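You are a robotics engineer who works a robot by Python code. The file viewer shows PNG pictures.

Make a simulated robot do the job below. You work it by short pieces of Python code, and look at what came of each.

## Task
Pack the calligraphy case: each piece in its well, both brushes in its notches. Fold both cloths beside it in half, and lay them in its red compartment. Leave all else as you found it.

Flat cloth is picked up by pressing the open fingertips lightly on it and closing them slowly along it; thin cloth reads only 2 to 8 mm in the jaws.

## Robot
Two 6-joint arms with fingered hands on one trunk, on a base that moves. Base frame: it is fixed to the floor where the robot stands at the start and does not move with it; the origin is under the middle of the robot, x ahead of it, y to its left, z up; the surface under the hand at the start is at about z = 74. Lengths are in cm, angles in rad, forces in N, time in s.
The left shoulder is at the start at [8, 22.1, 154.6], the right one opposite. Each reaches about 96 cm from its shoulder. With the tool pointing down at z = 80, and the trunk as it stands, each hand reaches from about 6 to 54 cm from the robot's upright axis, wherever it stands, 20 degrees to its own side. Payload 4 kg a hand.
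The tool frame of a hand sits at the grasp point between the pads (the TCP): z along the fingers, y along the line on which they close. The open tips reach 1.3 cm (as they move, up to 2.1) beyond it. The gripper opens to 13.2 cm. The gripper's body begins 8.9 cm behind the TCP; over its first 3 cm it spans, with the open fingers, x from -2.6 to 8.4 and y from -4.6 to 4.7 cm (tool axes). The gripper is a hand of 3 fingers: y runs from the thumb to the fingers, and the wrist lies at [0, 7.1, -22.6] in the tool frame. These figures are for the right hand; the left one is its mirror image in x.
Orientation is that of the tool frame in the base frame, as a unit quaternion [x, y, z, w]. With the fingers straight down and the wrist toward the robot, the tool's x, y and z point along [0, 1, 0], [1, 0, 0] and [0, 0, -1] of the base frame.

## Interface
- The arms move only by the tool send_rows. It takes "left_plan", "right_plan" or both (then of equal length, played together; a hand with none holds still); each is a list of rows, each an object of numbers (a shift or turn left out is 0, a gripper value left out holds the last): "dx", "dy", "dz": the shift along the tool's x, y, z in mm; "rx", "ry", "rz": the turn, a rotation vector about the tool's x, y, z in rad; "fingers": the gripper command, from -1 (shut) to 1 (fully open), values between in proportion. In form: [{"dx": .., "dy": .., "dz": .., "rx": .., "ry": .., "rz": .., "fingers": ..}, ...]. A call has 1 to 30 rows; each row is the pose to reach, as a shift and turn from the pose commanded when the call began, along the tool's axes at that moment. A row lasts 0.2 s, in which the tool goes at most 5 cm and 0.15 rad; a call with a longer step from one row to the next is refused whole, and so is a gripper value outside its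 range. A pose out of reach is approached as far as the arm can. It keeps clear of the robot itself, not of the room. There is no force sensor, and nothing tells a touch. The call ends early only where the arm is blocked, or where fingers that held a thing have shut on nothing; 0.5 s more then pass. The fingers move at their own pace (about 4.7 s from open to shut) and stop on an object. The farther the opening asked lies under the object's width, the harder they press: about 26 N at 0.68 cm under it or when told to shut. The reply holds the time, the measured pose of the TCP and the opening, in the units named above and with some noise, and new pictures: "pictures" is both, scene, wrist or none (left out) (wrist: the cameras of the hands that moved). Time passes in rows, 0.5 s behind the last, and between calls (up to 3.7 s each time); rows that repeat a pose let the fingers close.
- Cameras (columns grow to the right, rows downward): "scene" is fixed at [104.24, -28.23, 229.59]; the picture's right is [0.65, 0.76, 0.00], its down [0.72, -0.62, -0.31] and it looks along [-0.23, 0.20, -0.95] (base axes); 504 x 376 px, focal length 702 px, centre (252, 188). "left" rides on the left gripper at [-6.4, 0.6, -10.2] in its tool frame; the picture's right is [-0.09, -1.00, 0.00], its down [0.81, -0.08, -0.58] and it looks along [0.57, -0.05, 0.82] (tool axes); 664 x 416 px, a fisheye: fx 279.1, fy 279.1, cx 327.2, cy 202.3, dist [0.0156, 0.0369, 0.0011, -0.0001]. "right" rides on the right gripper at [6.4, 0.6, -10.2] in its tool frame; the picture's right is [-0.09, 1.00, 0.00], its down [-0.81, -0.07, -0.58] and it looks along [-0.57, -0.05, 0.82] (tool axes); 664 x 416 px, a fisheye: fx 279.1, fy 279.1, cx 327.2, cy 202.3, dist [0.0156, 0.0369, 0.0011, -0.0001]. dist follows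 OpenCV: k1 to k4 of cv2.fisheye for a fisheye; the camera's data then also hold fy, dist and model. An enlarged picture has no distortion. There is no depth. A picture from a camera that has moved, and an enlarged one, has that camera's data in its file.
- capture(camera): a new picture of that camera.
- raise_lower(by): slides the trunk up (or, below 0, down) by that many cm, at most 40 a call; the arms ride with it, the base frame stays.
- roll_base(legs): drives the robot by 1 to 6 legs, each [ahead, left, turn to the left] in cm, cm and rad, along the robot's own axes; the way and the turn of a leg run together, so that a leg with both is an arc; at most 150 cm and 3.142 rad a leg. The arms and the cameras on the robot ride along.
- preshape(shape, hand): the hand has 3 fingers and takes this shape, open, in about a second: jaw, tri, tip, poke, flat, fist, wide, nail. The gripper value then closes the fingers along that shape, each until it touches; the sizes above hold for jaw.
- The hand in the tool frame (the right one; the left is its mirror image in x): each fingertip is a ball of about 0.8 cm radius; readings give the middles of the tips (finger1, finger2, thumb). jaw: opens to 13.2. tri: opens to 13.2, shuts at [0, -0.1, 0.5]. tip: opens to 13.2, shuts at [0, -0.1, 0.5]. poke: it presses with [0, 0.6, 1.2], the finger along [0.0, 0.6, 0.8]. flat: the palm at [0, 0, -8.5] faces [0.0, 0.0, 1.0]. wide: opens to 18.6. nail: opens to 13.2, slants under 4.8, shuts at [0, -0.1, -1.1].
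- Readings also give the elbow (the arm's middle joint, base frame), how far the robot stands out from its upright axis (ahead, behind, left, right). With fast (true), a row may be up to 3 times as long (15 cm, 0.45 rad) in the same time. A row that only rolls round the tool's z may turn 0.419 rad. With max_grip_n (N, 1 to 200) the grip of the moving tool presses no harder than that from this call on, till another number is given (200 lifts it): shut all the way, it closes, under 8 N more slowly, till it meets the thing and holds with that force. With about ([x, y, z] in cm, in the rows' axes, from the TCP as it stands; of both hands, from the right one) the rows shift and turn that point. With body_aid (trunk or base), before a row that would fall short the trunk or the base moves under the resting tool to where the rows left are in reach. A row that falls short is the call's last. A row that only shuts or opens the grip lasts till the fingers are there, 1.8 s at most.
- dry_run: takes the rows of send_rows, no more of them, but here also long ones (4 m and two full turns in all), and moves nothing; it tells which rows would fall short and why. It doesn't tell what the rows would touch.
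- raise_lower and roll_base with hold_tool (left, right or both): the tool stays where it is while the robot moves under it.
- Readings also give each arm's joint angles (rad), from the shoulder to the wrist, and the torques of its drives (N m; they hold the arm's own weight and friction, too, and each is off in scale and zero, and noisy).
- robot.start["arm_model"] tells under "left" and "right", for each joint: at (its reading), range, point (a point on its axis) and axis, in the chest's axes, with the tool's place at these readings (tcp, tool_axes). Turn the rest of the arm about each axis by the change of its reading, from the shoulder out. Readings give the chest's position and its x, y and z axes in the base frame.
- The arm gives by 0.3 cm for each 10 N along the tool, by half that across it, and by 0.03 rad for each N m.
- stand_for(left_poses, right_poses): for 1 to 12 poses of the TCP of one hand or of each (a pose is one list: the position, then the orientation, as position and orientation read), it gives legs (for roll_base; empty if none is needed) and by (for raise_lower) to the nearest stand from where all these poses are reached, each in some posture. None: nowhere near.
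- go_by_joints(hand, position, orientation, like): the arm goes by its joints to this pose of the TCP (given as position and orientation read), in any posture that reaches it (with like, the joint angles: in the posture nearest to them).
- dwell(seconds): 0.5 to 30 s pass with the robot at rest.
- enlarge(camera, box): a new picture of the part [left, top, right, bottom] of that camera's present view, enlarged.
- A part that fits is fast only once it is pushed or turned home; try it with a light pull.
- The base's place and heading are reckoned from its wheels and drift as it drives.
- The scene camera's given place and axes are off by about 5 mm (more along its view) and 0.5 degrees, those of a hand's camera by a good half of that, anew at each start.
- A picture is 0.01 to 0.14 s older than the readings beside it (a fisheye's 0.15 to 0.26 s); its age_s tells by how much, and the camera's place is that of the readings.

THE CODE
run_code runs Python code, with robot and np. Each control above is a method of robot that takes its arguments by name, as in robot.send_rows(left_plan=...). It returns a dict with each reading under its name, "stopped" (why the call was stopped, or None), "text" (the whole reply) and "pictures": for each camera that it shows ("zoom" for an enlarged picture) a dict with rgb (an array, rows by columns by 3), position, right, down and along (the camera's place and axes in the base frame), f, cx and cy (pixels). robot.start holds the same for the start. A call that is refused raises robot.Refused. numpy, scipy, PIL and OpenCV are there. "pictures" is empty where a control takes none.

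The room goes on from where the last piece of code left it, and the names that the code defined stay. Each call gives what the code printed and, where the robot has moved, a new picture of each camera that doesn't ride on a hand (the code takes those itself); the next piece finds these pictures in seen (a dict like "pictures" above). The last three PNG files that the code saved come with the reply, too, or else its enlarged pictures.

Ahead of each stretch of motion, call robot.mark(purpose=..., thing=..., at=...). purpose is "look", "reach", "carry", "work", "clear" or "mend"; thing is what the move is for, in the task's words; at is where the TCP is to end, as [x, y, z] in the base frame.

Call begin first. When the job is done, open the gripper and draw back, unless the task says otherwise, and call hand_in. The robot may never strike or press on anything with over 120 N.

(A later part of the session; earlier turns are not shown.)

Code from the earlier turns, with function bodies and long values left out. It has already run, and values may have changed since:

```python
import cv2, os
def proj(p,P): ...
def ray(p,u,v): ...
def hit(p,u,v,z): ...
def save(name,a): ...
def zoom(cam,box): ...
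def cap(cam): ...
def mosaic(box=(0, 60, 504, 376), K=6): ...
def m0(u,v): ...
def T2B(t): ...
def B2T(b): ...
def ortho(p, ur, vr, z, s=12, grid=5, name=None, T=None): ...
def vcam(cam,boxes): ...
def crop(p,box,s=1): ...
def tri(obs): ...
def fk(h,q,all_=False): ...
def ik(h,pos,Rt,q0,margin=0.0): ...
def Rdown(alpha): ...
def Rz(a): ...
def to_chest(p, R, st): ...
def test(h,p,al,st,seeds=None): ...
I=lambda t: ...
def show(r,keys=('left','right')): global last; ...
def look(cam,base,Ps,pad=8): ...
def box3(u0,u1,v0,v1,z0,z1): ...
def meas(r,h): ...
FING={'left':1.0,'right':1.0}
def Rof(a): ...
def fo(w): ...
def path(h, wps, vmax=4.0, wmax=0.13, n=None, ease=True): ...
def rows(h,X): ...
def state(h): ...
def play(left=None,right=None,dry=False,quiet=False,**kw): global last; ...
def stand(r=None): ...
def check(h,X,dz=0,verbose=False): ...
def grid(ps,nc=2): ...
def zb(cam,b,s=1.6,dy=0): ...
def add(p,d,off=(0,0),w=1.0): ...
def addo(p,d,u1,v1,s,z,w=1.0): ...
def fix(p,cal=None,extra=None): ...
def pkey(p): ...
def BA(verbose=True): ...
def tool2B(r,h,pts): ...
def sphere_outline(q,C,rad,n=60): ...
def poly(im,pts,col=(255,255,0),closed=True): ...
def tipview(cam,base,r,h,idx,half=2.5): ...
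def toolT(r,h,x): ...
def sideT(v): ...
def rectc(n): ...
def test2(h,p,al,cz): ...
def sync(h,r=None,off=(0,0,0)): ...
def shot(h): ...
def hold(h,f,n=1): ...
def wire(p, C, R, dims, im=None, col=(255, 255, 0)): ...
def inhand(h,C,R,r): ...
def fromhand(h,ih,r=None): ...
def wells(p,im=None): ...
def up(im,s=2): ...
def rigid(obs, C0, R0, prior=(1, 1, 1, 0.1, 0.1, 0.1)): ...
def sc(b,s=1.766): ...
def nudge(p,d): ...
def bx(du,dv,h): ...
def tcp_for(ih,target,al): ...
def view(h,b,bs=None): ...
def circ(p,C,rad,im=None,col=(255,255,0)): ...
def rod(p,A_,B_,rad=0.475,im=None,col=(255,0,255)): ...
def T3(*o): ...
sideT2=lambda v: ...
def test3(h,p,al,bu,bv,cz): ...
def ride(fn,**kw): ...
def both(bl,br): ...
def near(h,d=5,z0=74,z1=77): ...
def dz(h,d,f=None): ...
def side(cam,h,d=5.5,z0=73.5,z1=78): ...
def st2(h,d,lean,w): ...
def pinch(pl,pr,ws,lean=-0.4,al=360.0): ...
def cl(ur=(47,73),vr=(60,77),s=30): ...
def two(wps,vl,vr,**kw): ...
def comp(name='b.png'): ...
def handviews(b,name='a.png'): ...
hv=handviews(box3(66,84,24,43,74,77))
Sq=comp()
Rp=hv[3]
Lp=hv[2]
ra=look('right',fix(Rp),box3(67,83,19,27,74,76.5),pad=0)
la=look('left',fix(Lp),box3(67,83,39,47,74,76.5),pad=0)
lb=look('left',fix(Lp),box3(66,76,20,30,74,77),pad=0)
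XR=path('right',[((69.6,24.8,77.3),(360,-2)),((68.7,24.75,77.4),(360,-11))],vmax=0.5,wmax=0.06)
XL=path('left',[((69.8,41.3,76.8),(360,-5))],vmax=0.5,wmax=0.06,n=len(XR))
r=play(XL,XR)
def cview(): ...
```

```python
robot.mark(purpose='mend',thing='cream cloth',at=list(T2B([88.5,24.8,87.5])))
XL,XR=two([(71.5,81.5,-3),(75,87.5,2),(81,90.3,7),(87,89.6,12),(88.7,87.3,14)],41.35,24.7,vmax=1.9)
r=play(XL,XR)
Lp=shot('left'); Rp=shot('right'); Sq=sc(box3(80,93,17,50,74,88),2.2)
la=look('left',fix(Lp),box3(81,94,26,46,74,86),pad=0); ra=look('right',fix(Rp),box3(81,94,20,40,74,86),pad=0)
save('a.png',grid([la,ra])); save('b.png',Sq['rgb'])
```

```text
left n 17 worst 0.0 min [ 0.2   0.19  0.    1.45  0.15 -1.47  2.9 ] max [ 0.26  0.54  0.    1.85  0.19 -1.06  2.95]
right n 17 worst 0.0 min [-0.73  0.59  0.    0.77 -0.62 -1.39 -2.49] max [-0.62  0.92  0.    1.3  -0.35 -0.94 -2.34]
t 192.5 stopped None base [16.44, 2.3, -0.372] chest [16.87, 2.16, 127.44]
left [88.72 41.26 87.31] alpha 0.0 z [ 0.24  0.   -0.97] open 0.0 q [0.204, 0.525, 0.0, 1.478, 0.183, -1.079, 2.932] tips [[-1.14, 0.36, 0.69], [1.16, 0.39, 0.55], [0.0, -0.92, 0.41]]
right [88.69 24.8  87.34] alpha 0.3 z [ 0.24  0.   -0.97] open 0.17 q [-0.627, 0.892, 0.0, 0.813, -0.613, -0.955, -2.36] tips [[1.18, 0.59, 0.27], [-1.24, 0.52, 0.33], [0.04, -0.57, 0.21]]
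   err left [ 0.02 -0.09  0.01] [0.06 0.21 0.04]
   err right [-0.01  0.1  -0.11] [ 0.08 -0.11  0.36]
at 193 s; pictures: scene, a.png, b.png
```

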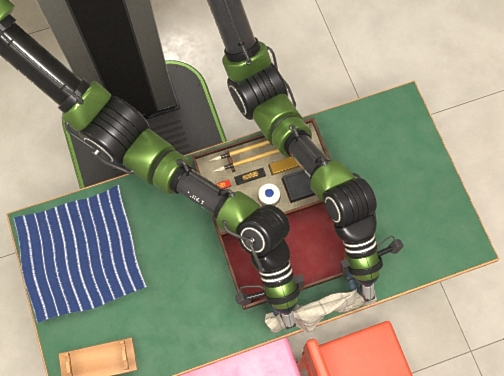

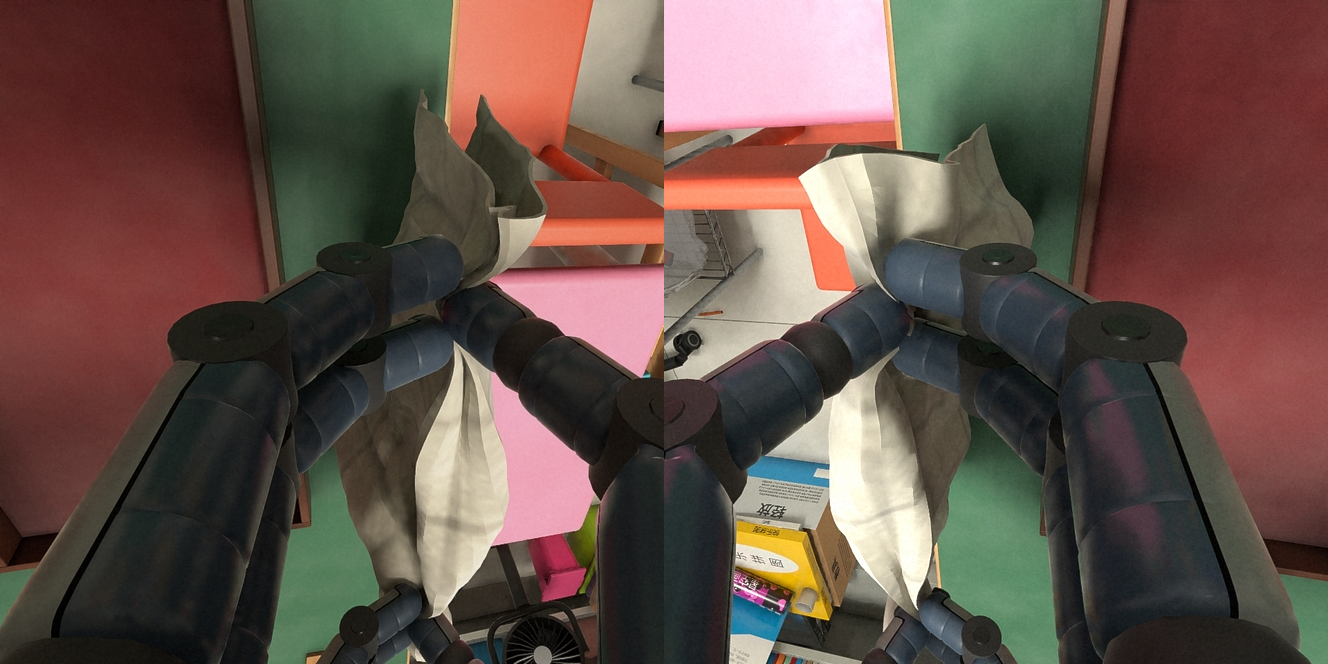

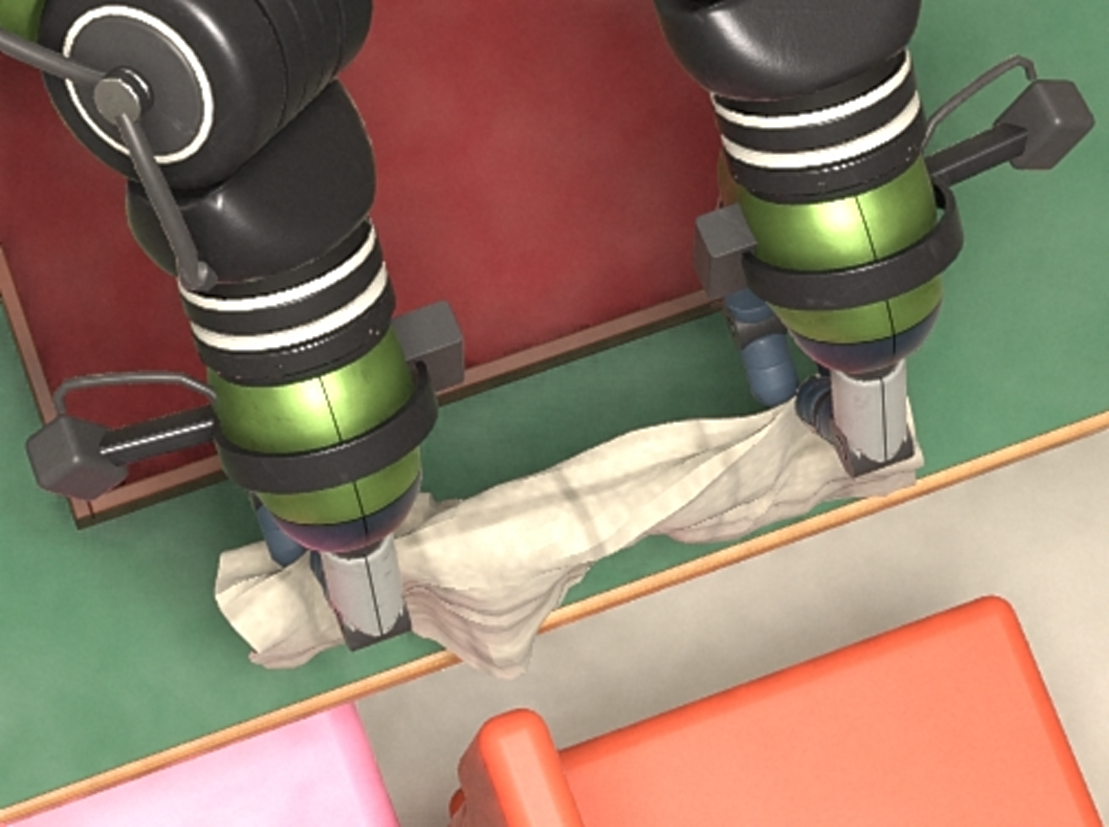

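```python
lb=look('left',fix(Lp),box3(83,91,20,32,74,84),pad=0); rb=look('right',fix(Rp),box3(84,92,20,29,74,80),pad=0)
q=fix(ra); im=lb['rgb'].copy(); im2=rb['rgb'].copy()
for nm,px,col in (('c',(321,124),(255,0,0)),('f',(369,232),(0,0,255))):
    for z in np.arange(74,80.1,1):
        X=hit(q,*px,z); uv=proj(fix(lb),X); cv2.circle(im,tuple(int(a) for a in uv),2,col,-1); cv2.putText(im,'%d'%z,(int(uv[0])+4,int(uv[1])),0,0.4,col,1)
    print(nm,B2T(hit(q,*px,76)))
save('a.png',grid([im,im2]))
```

```text
c [87.76 22.61 76.  ]
f [85.65 27.07 76.  ]
at 193 s; pictures: a.png
```

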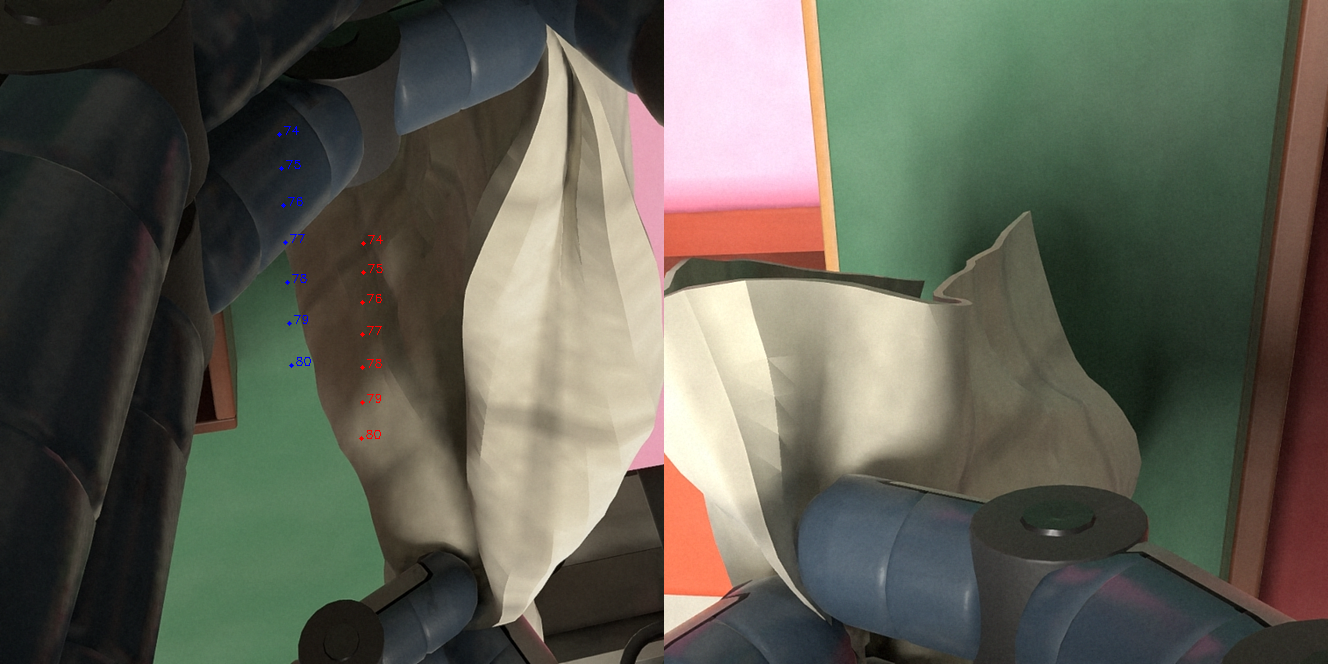

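```python
robot.mark(purpose='carry',thing='cream cloth',at=list(T2B([71,24.7,76.7])))
XL,XR=two([(88.3,85.2,14),(86,84.3,13),(82.5,83.4,12),(79,81.8,11),(76.5,80.3,10)],41.35,24.7,vmax=1.2)
r=play(XL,XR)
hv=handviews(box3(70,86,22,45,74,80)); Sq=comp()
```

```text
left n 15 worst 0.0 min [ 0.2   0.21  0.    1.44  0.19 -1.12  2.88] max [ 0.25  0.53  0.    1.76  0.21 -1.02  2.93]
right n 15 worst 0.0 min [-0.73  0.58  0.    0.75 -0.64 -1.13 -2.36] max [-0.62  0.91  0.    1.2  -0.6  -0.91 -2.31]
t 196.2 stopped None base [16.44, 2.3, -0.372] chest [16.76, 2.17, 127.44]
left [76.51 41.2  80.35] alpha 0.1 z [ 0.18  0.   -0.98] open 0.0 q [0.25, 0.202, 0.0, 1.773, 0.208, -1.122, 2.889] tips [[-1.14, 0.36, 0.69], [1.16, 0.39, 0.55], [0.0, -0.92, 0.41]]
right [76.46 24.74 80.27] alpha 0.5 z [ 0.18  0.01 -0.98] open 0.17 q [-0.733, 0.565, 0.0, 1.22, -0.593, -1.122, -2.342] tips [[1.18, 0.59, 0.27], [-1.24, 0.52, 0.33], [0.04, -0.57, 0.21]]
   err left [ 0.01 -0.15  0.05] [ 0.12 -0.22  0.1 ]
   err right [-0.04  0.04 -0.18] [ 0.4  -0.16  0.54]
at 196 s; pictures: scene, a.png, b.png
```

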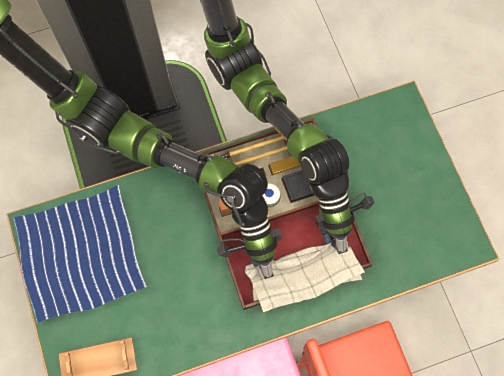

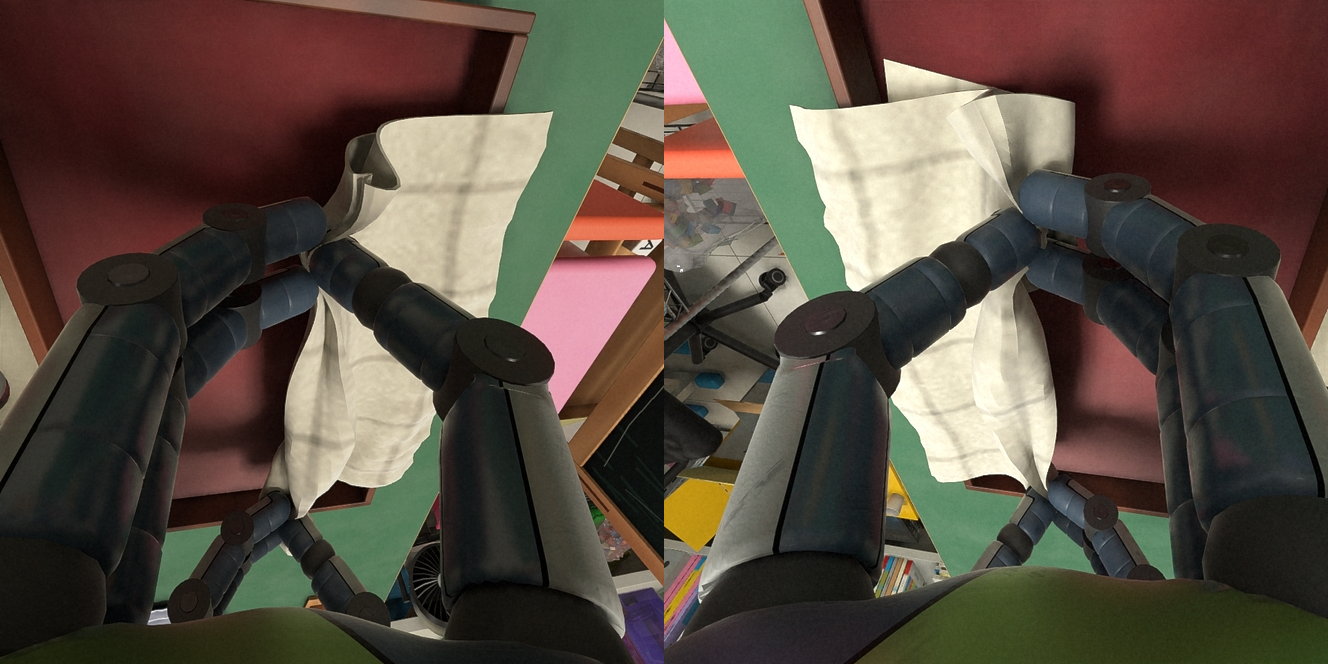

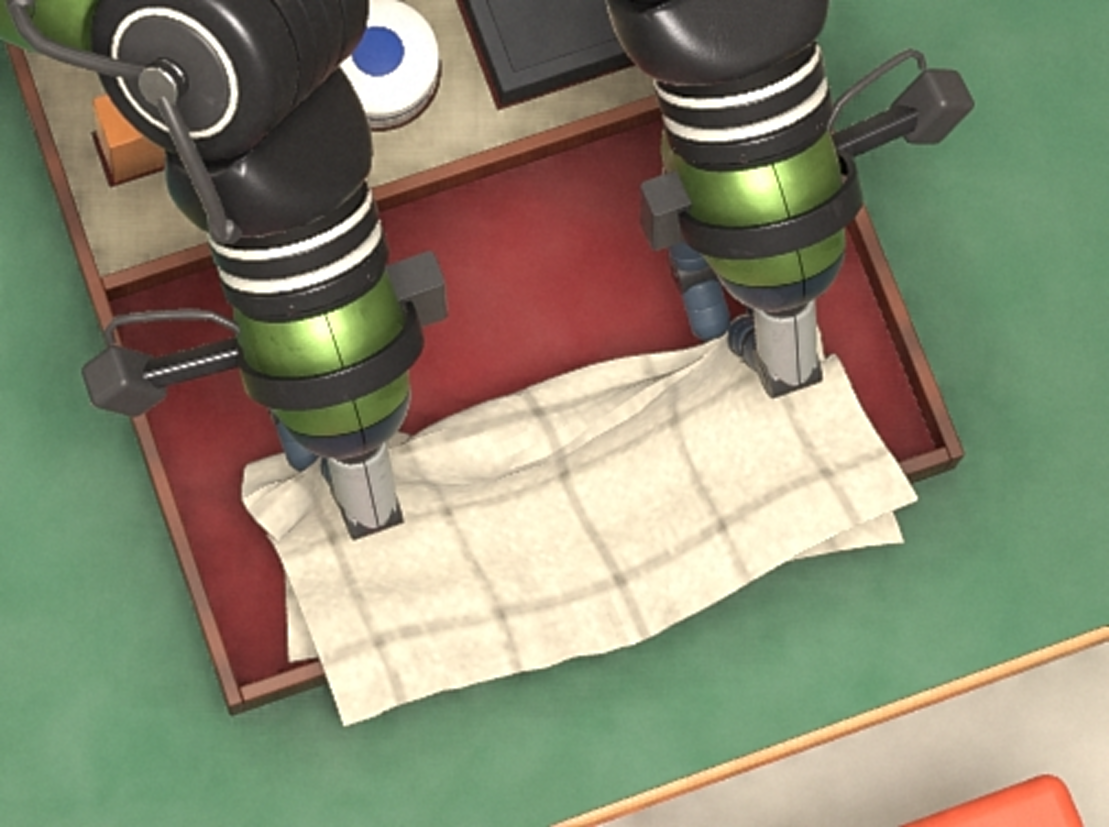

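```python
XL=path('left',[((73.5,41.35,78.2),(360,12)),((71.3,41.35,76.7),(360,13))],vmax=0.9)
XR=path('right',[((74,24.7,78.4),(360,16)),((72.0,24.7,76.95),(360,21))],vmax=0.9,n=len(XL))
r=play(XL,XR); print(r['left_joint torques'],r['right_joint torques'])
cv_=cview()
```

```text
t 198.8 stopped None base [16.44, 2.3, -0.372] chest [16.69, 2.19, 127.44]
left [71.24 41.18 76.76] alpha 0.1 z [ 0.22 -0.   -0.98] open 0.0 q [0.293, 0.024, 0.0, 1.871, 0.276, -1.012, 2.815] tips [[-1.14, 0.36, 0.69], [1.16, 0.39, 0.55], [0.0, -0.92, 0.41]]
right [72.   24.71 76.78] alpha 0.4 z [ 0.36  0.01 -0.93] open 0.17 q [-0.84, 0.377, 0.0, 1.344, -0.853, -1.028, -2.122] tips [[1.18, 0.59, 0.27], [-1.24, 0.52, 0.33], [0.04, -0.57, 0.21]]
   err left [-0.06 -0.17  0.06] [-0.17  0.32  0.11]
   err right [-0.    0.01 -0.17] [ 0.22 -0.27  0.51]
[1.83, 12.72, 0.31, 5.72, -0.35, 1.13, -0.18] [0.91, 14.09, -0.7, 6.68, -0.88, 0.03, 0.02]
at 199 s; pictures: scene, a.png, b.png
```

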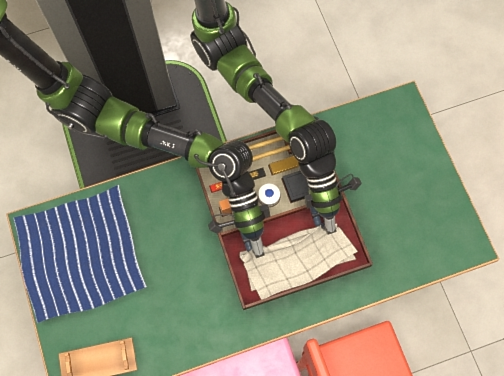

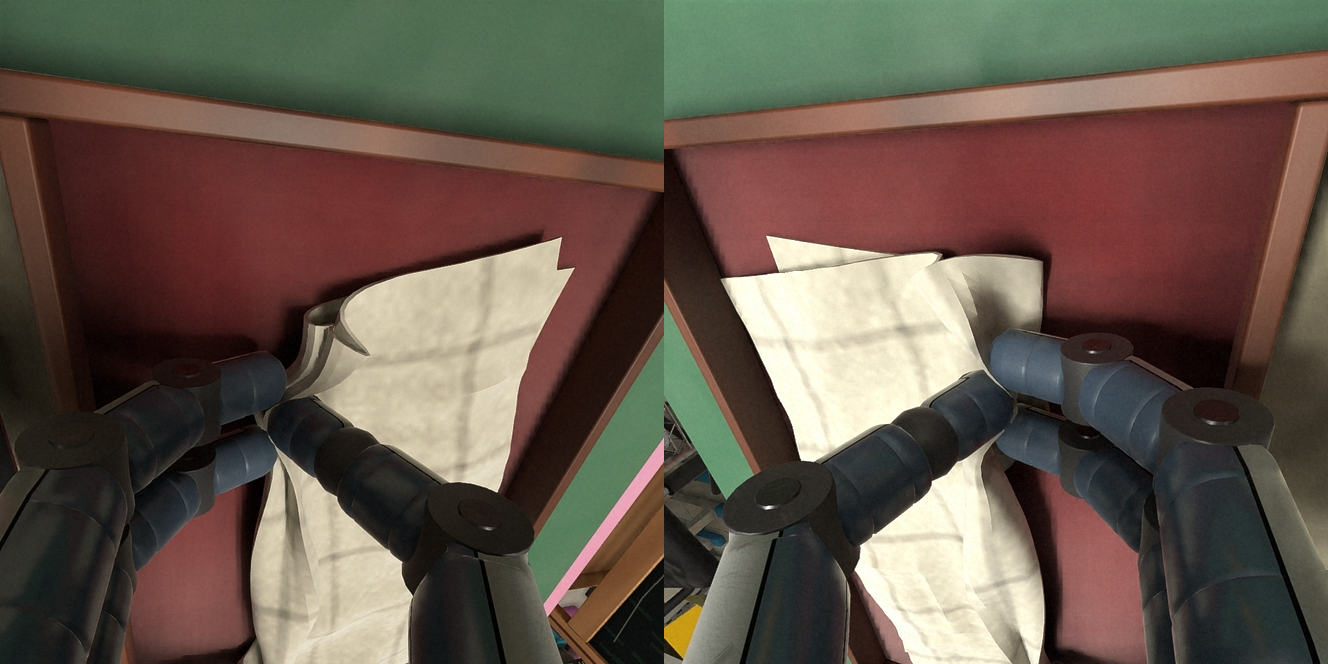

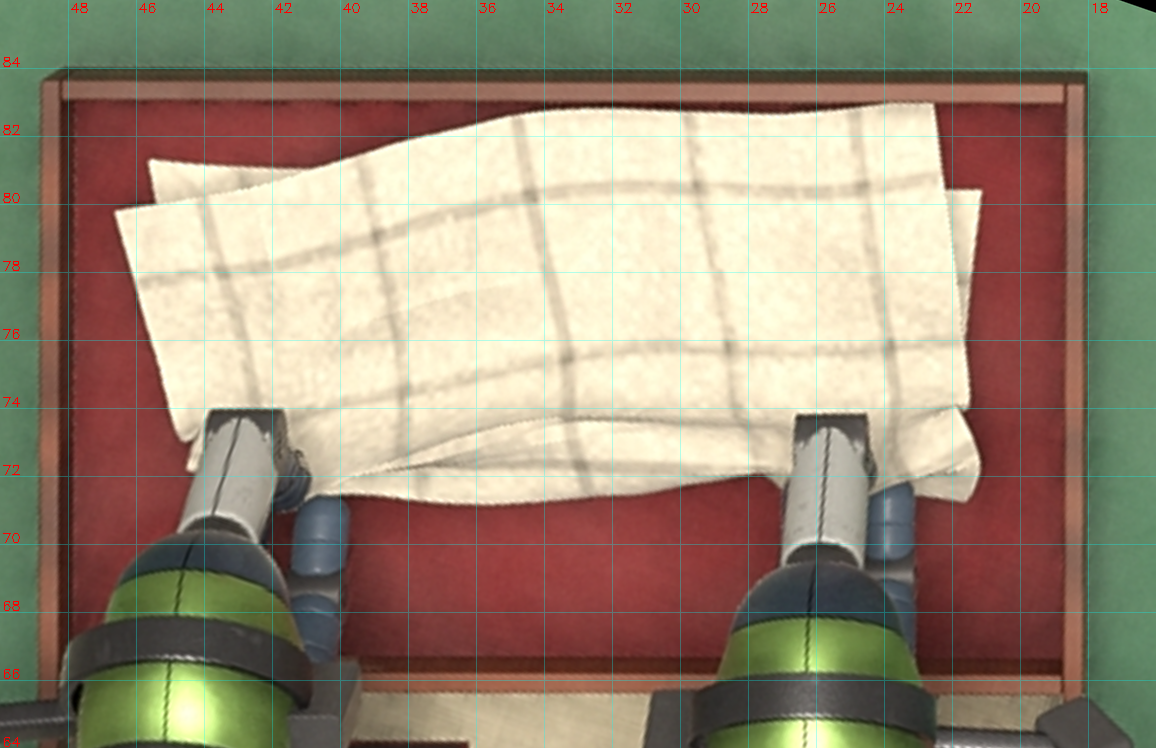

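```python
robot.mark(purpose='clear',thing='cream cloth',at=list(T2B([72.2,24.7,77.6])))
XR=path('right',[((72.2,24.7,77.3),(360,10),fo(1.6)),((72.3,24.7,77.9),(360,-8),fo(2.2))],vmax=0.6,wmax=0.09)
r=play(right=XR)
cv_=cview()
```

```text
t 200.8 stopped None base [16.44, 2.3, -0.372] chest [16.76, 2.19, 127.44]
right [72.26 24.66 77.69] alpha 0.4 z [-0.13  0.   -0.99] open 2.11 q [-0.703, 0.634, 0.0, 1.096, -0.363, -1.292, -2.423] tips [[1.1, 1.8, 0.48], [-1.25, 1.83, 0.46], [0.05, -2.01, 0.43]]
   err right [-0.04 -0.04 -0.21] [ 0.07 -0.4   0.37]
at 201 s; pictures: scene, a.png, b.png
```

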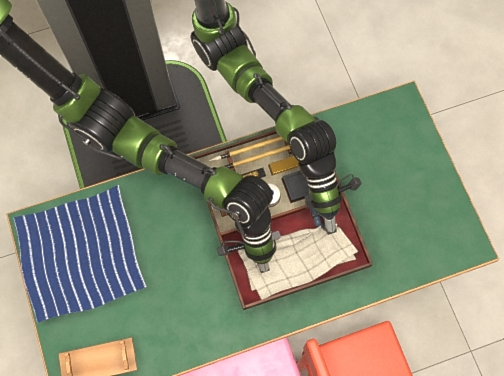

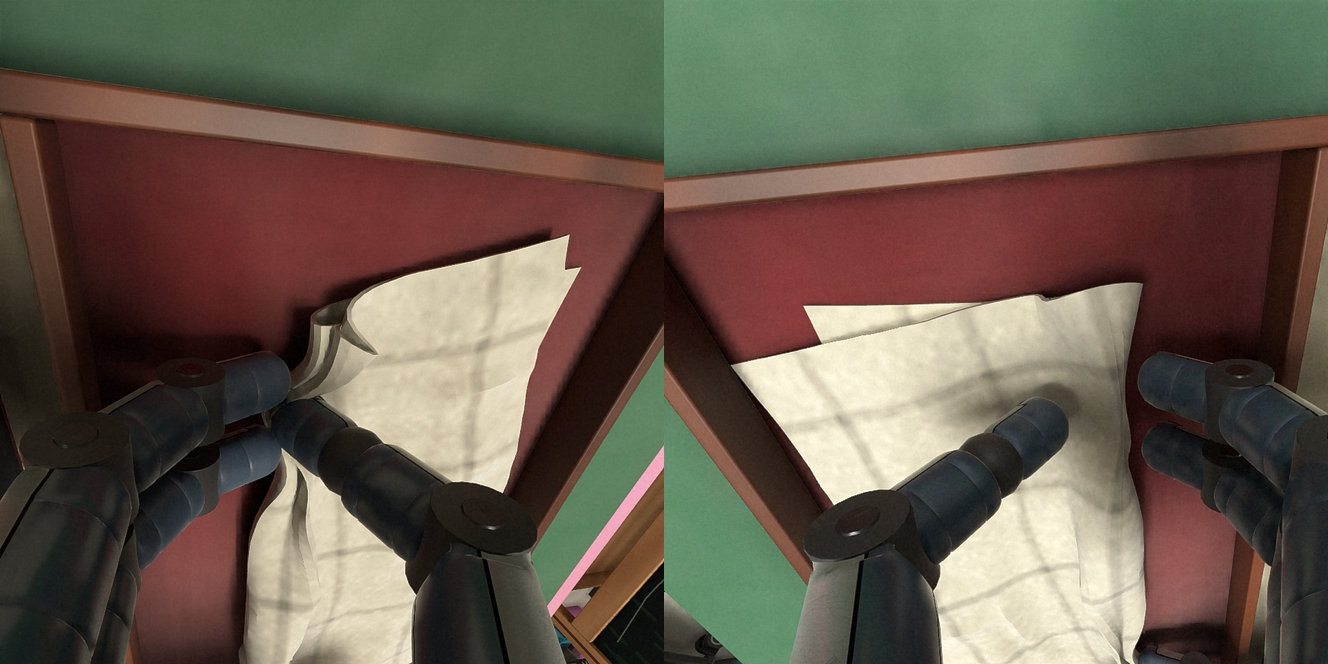

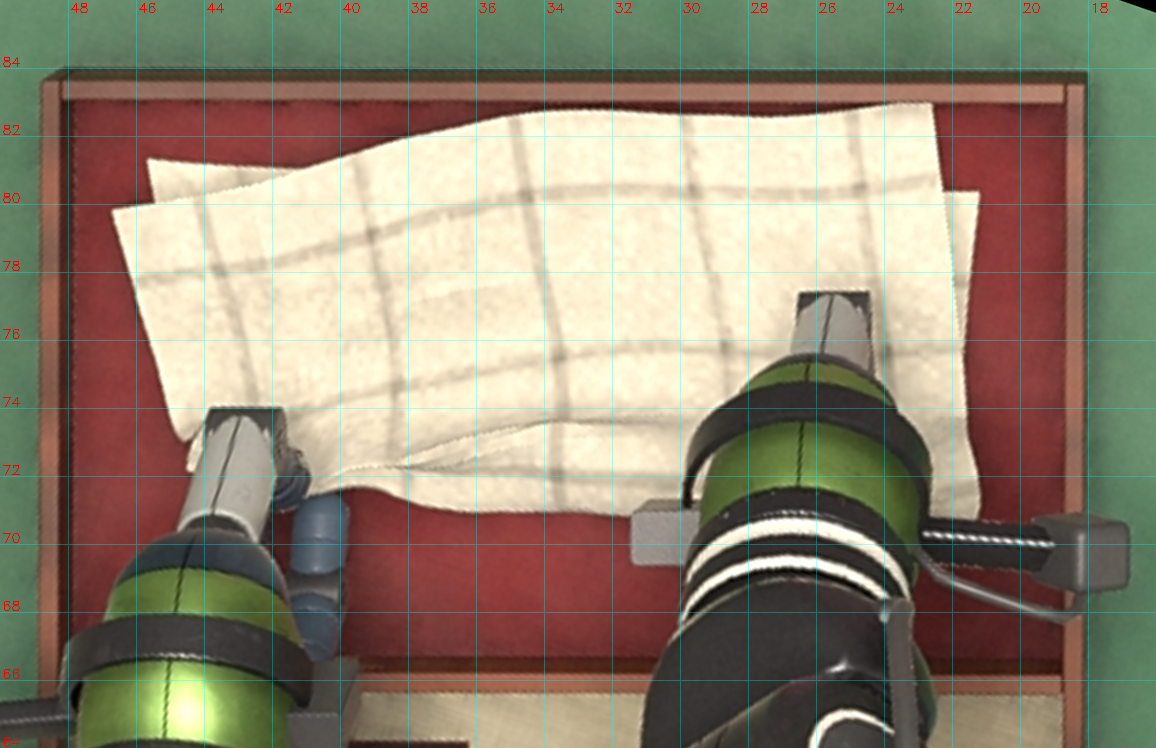

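```python
Lp=shot('left'); Rp=shot('right')
ra=look('right',fix(Rp),box3(69.5,76,20.5,27,74.3,75.5),pad=0); lb=look('left',fix(Lp),box3(69,77,22,33,74.3,76),pad=0); rb=look('right',fix(Rp),box3(68.5,76,33,44,74.3,77),pad=0); la=look('left',fix(Lp),box3(69,76,39,46,74.3,77),pad=0)
save('a.png',grid([lb,ra,la,rb]))
```

```text
at 201 s; pictures: a.png
```

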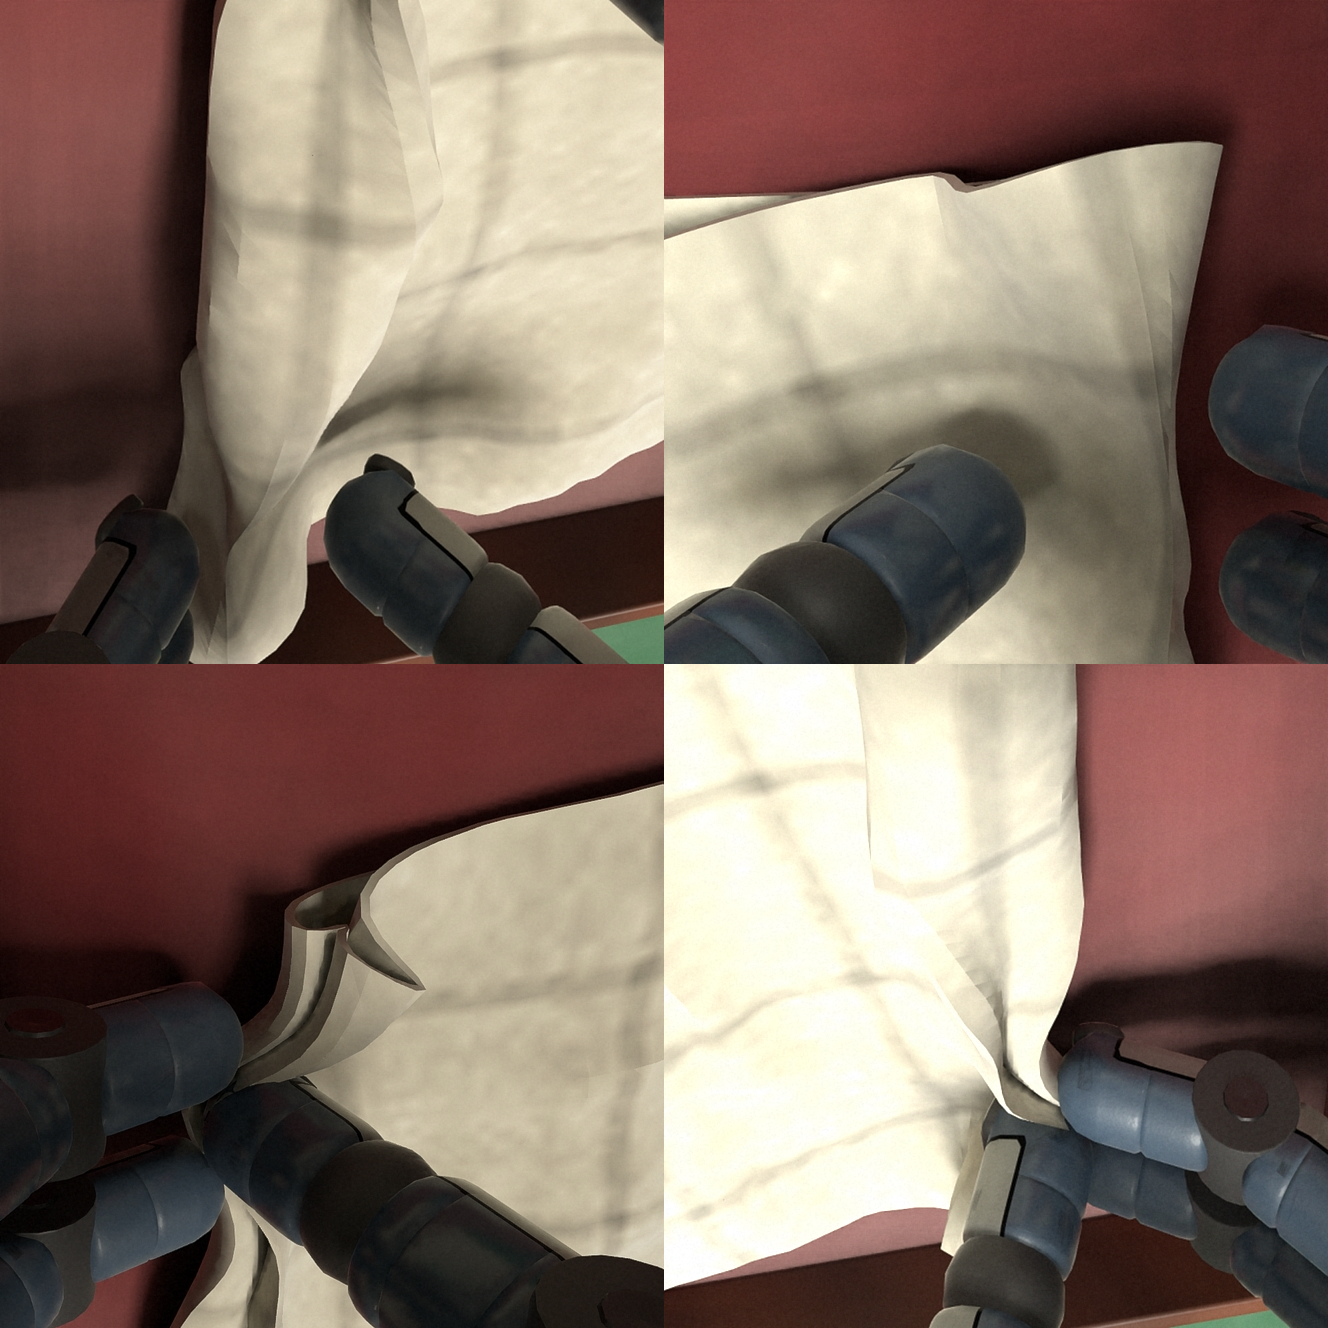

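```python
robot.mark(purpose='clear',thing='cream cloth',at=list(T2B([72,41.3,78])))
XL=path('left',[((71.5,41.35,77.2),(360,5),fo(1.8)),((71.9,41.35,77.9),(360,-8),fo(2.8))],vmax=0.6,wmax=0.09)
r=play(left=XL)
def four():
    Lp=shot('left'); Rp=shot('right')
    ra=look('right',fix(Rp),box3(67,77,20.5,27,74.3,76),pad=0); lb=look('left',fix(Lp),box3(67,77,22,33,74.3,76),pad=0); rb=look('right',fix(Rp),box3(67,77,33,44,74.3,77),pad=0); la=look('left',fix(Lp),box3(67,77,39,46,74.3,76),pad=0)
    save('a.png',grid([la,ra,rb,lb])); Sq=sc(box3(65,86,17,50,74,77),2.2); save('b.png',ortho(fix(Sq),(64,86),(16,50),74.8,s=34,grid=2)); return la,ra,rb,lb,Sq
f4=four()
```

```text
t 202.5 stopped None base [16.44, 2.3, -0.372] chest [16.8, 2.17, 127.44]
left [71.9  41.21 77.99] alpha 0.1 z [-0.14 -0.   -0.99] open 2.79 q [0.241, 0.265, 0.0, 1.689, 0.129, -1.408, 2.92] tips [[-1.24, 2.14, 0.48], [1.13, 2.23, 0.49], [0.04, -2.35, 0.38]]
   err left [ 0.   -0.14  0.09] [-0.2   0.05  0.14]
at 202 s; pictures: scene, a.png, b.png
```

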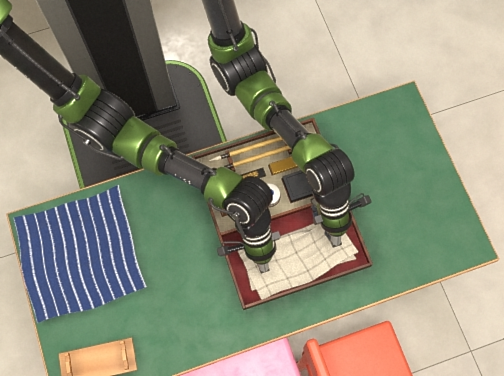

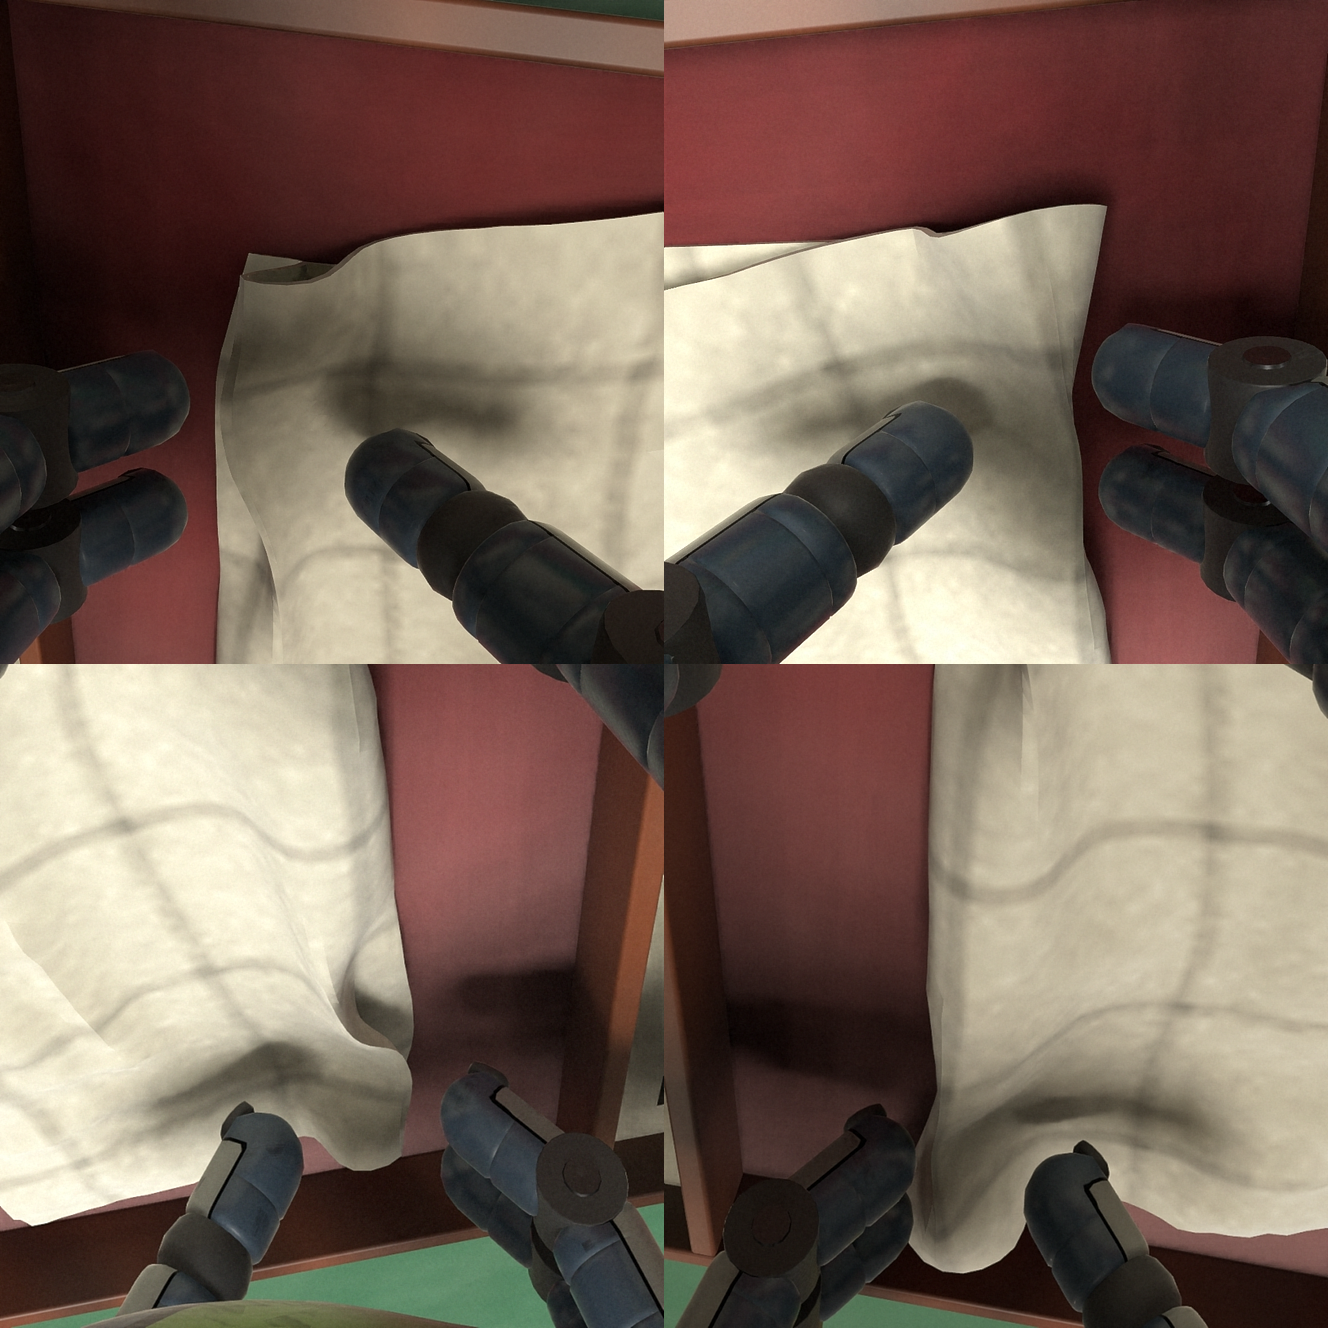

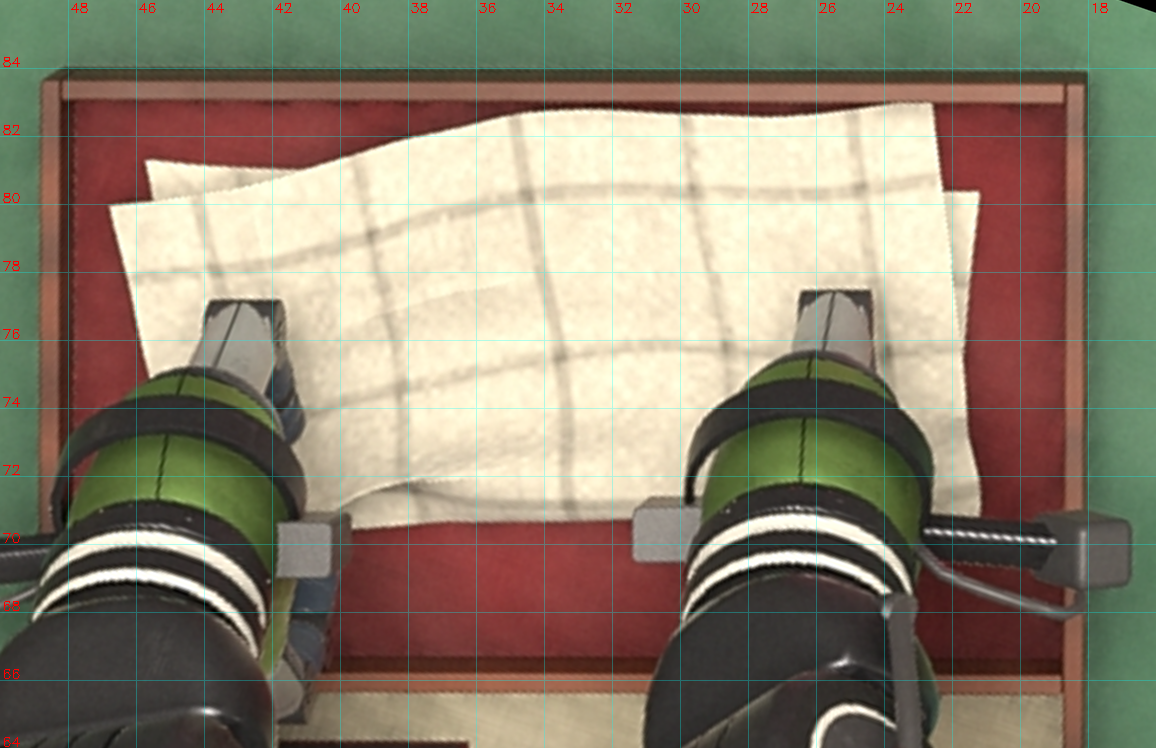

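```python
robot.mark(purpose='work',thing='cream cloth',at=list(T2B([70.4,25,77.3])))
XR=path('right',[((72.9,25.0,78.0),(360,-21)),((72.9,25.0,77.3),(360,-22),None,2)],vmax=0.6,wmax=0.09)
XL=path('left',[((71.6,41.8,77.8),(360,-20),fo(2.2))],n=len(XR))
check('left',XL); check('right',XR)
r=play(XL,XR); print(r['left_joint torques'],r['right_joint torques'])
f4=four()
```

```text
left n 7 worst 0.0 min [ 0.23  0.28  0.    1.5   0.08 -1.55  2.92] max [ 0.24  0.4   0.    1.66  0.12 -1.41  2.93]
right n 7 worst 0.0 min [-0.69  0.67  0.    0.63 -0.34 -1.31 -2.47] max [-0.64  0.88  0.    1.03 -0.19 -1.26 -2.43]
t 204.2 stopped None base [16.44, 2.3, -0.372] chest [16.85, 2.16, 127.44]
left [71.58 41.73 77.84] alpha 0.1 z [-0.35 -0.   -0.94] open 2.11 q [0.229, 0.389, 0.0, 1.513, 0.077, -1.564, 2.93] tips [[-1.24, 1.89, 0.55], [1.27, 1.8, 0.52], [-0.07, -2.0, 0.37]]
right [72.97 25.02 77.08] alpha 0.4 z [-0.37  0.   -0.93] open 2.11 q [-0.642, 0.86, 0.0, 0.675, -0.194, -1.278, -2.473] tips [[1.1, 1.8, 0.48], [-1.25, 1.83, 0.46], [0.05, -2.01, 0.43]]
   err left [-0.02 -0.07  0.04] [-0.19  0.35  0.21]
   err right [ 0.07  0.02 -0.22] [ 0.15 -0.16  0.34]
[1.38, 21.91, 0.3, 4.84, 0.23, 0.22, 0.03] [-0.55, 20.89, -0.83, 6.56, -0.16, 0.27, 0.21]
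at 204 s; pictures: scene, a.png, b.png
```

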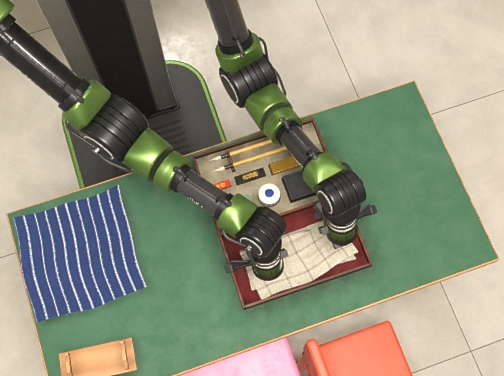

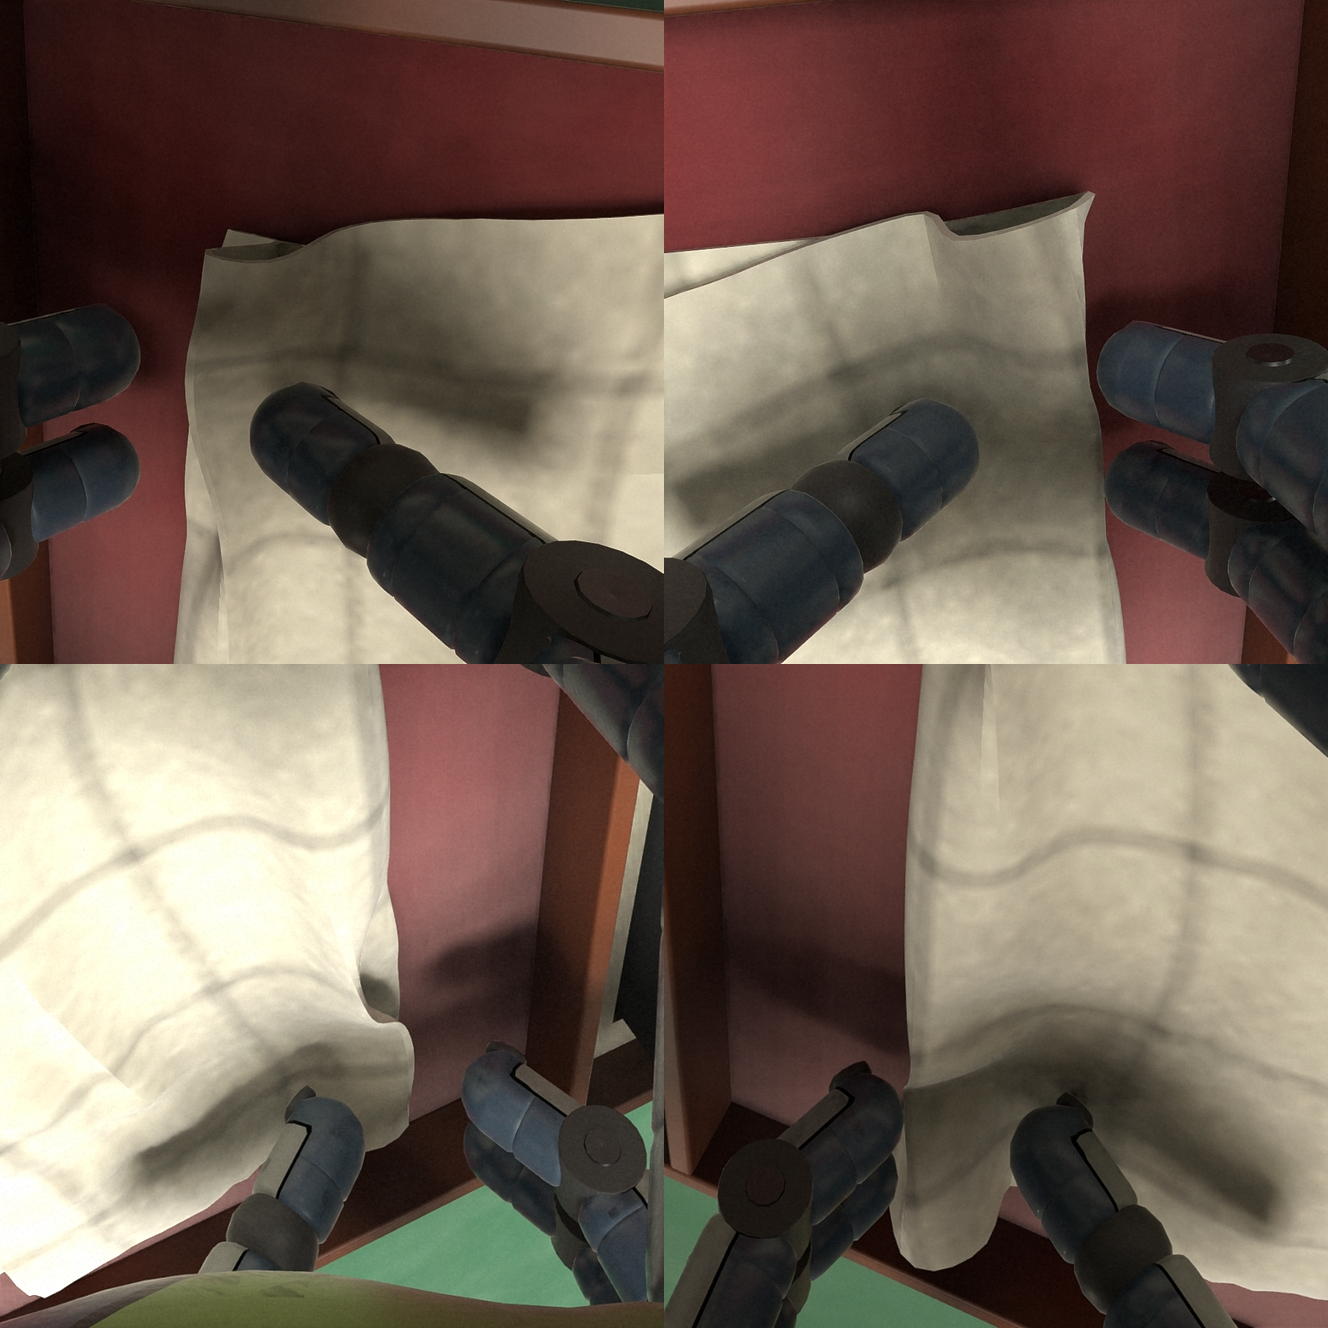

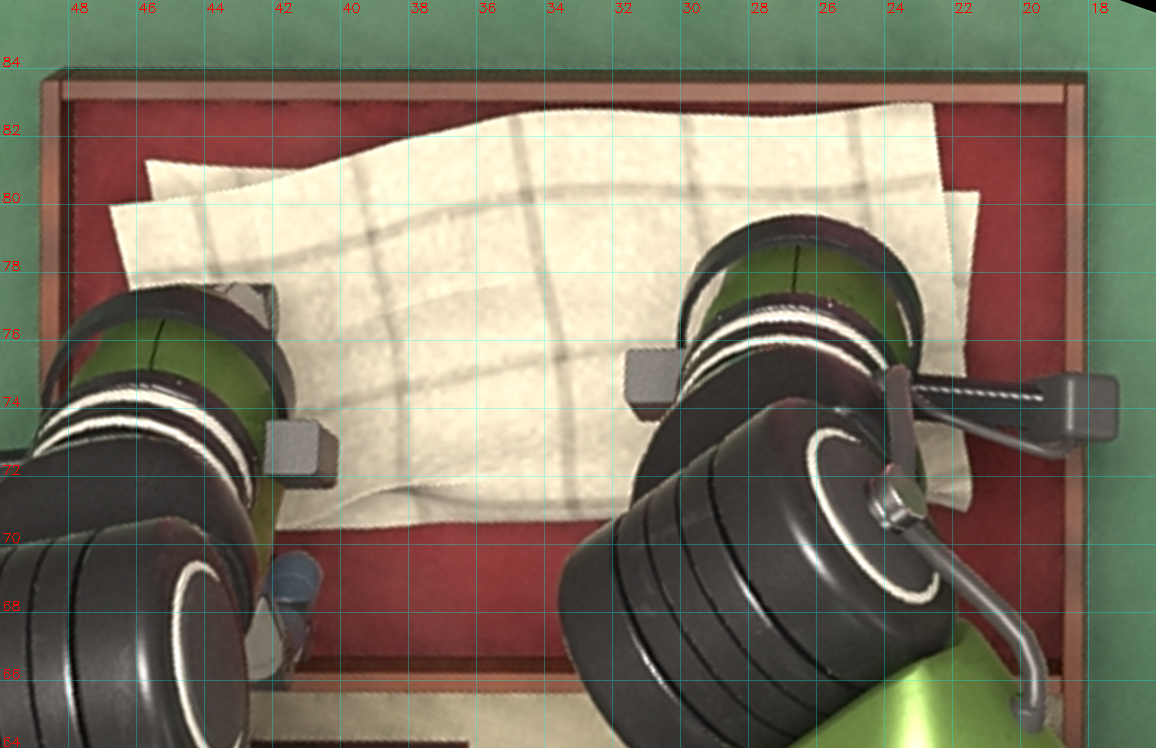

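```python
XR=[np.r_[72.9,25,77.02,360,-22,0,FING['right']]]*2+[np.r_[u,24.9,77.02,360,-22,0,FING['right']] for u in np.linspace(72.55,70.7,6)]
XL=[np.r_[71.6,41.8,77.35,360,-20,0,FING['left']]]*2+[np.r_[u,41.8,77.35,360,-20,0,FING['left']] for u in np.linspace(71.25,69.3,6)]
r=play(XL,XR); print(r['left_joint torques'],r['right_joint torques'])
f4=four()
```

```text
t 206.4 stopped None base [16.44, 2.3, -0.372] chest [16.79, 2.17, 127.44]
left [69.28 41.68 77.4 ] alpha 0.1 z [-0.35 -0.   -0.94] open 2.14 q [0.237, 0.326, 0.0, 1.592, 0.08, -1.58, 2.922] tips [[-1.24, 1.89, 0.55], [1.27, 1.8, 0.52], [-0.07, -2.0, 0.37]]
right [70.74 24.89 76.91] alpha 0.4 z [-0.37 -0.   -0.93] open 2.07 q [-0.663, 0.766, 0.0, 0.845, -0.197, -1.353, -2.468] tips [[1.1, 1.8, 0.48], [-1.25, 1.83, 0.46], [0.05, -2.01, 0.43]]
   err left [-0.02 -0.12  0.05] [-0.19  0.35  0.21]
   err right [ 0.04 -0.01 -0.11] [ 0.11 -0.41  0.35]
[0.85, 20.4, -0.09, 5.21, 0.08, 0.23, 0.17] [-0.61, 17.8, -0.95, 5.88, 0.04, -0.12, 0.23]
at 206 s; pictures: scene, a.png, b.png
```

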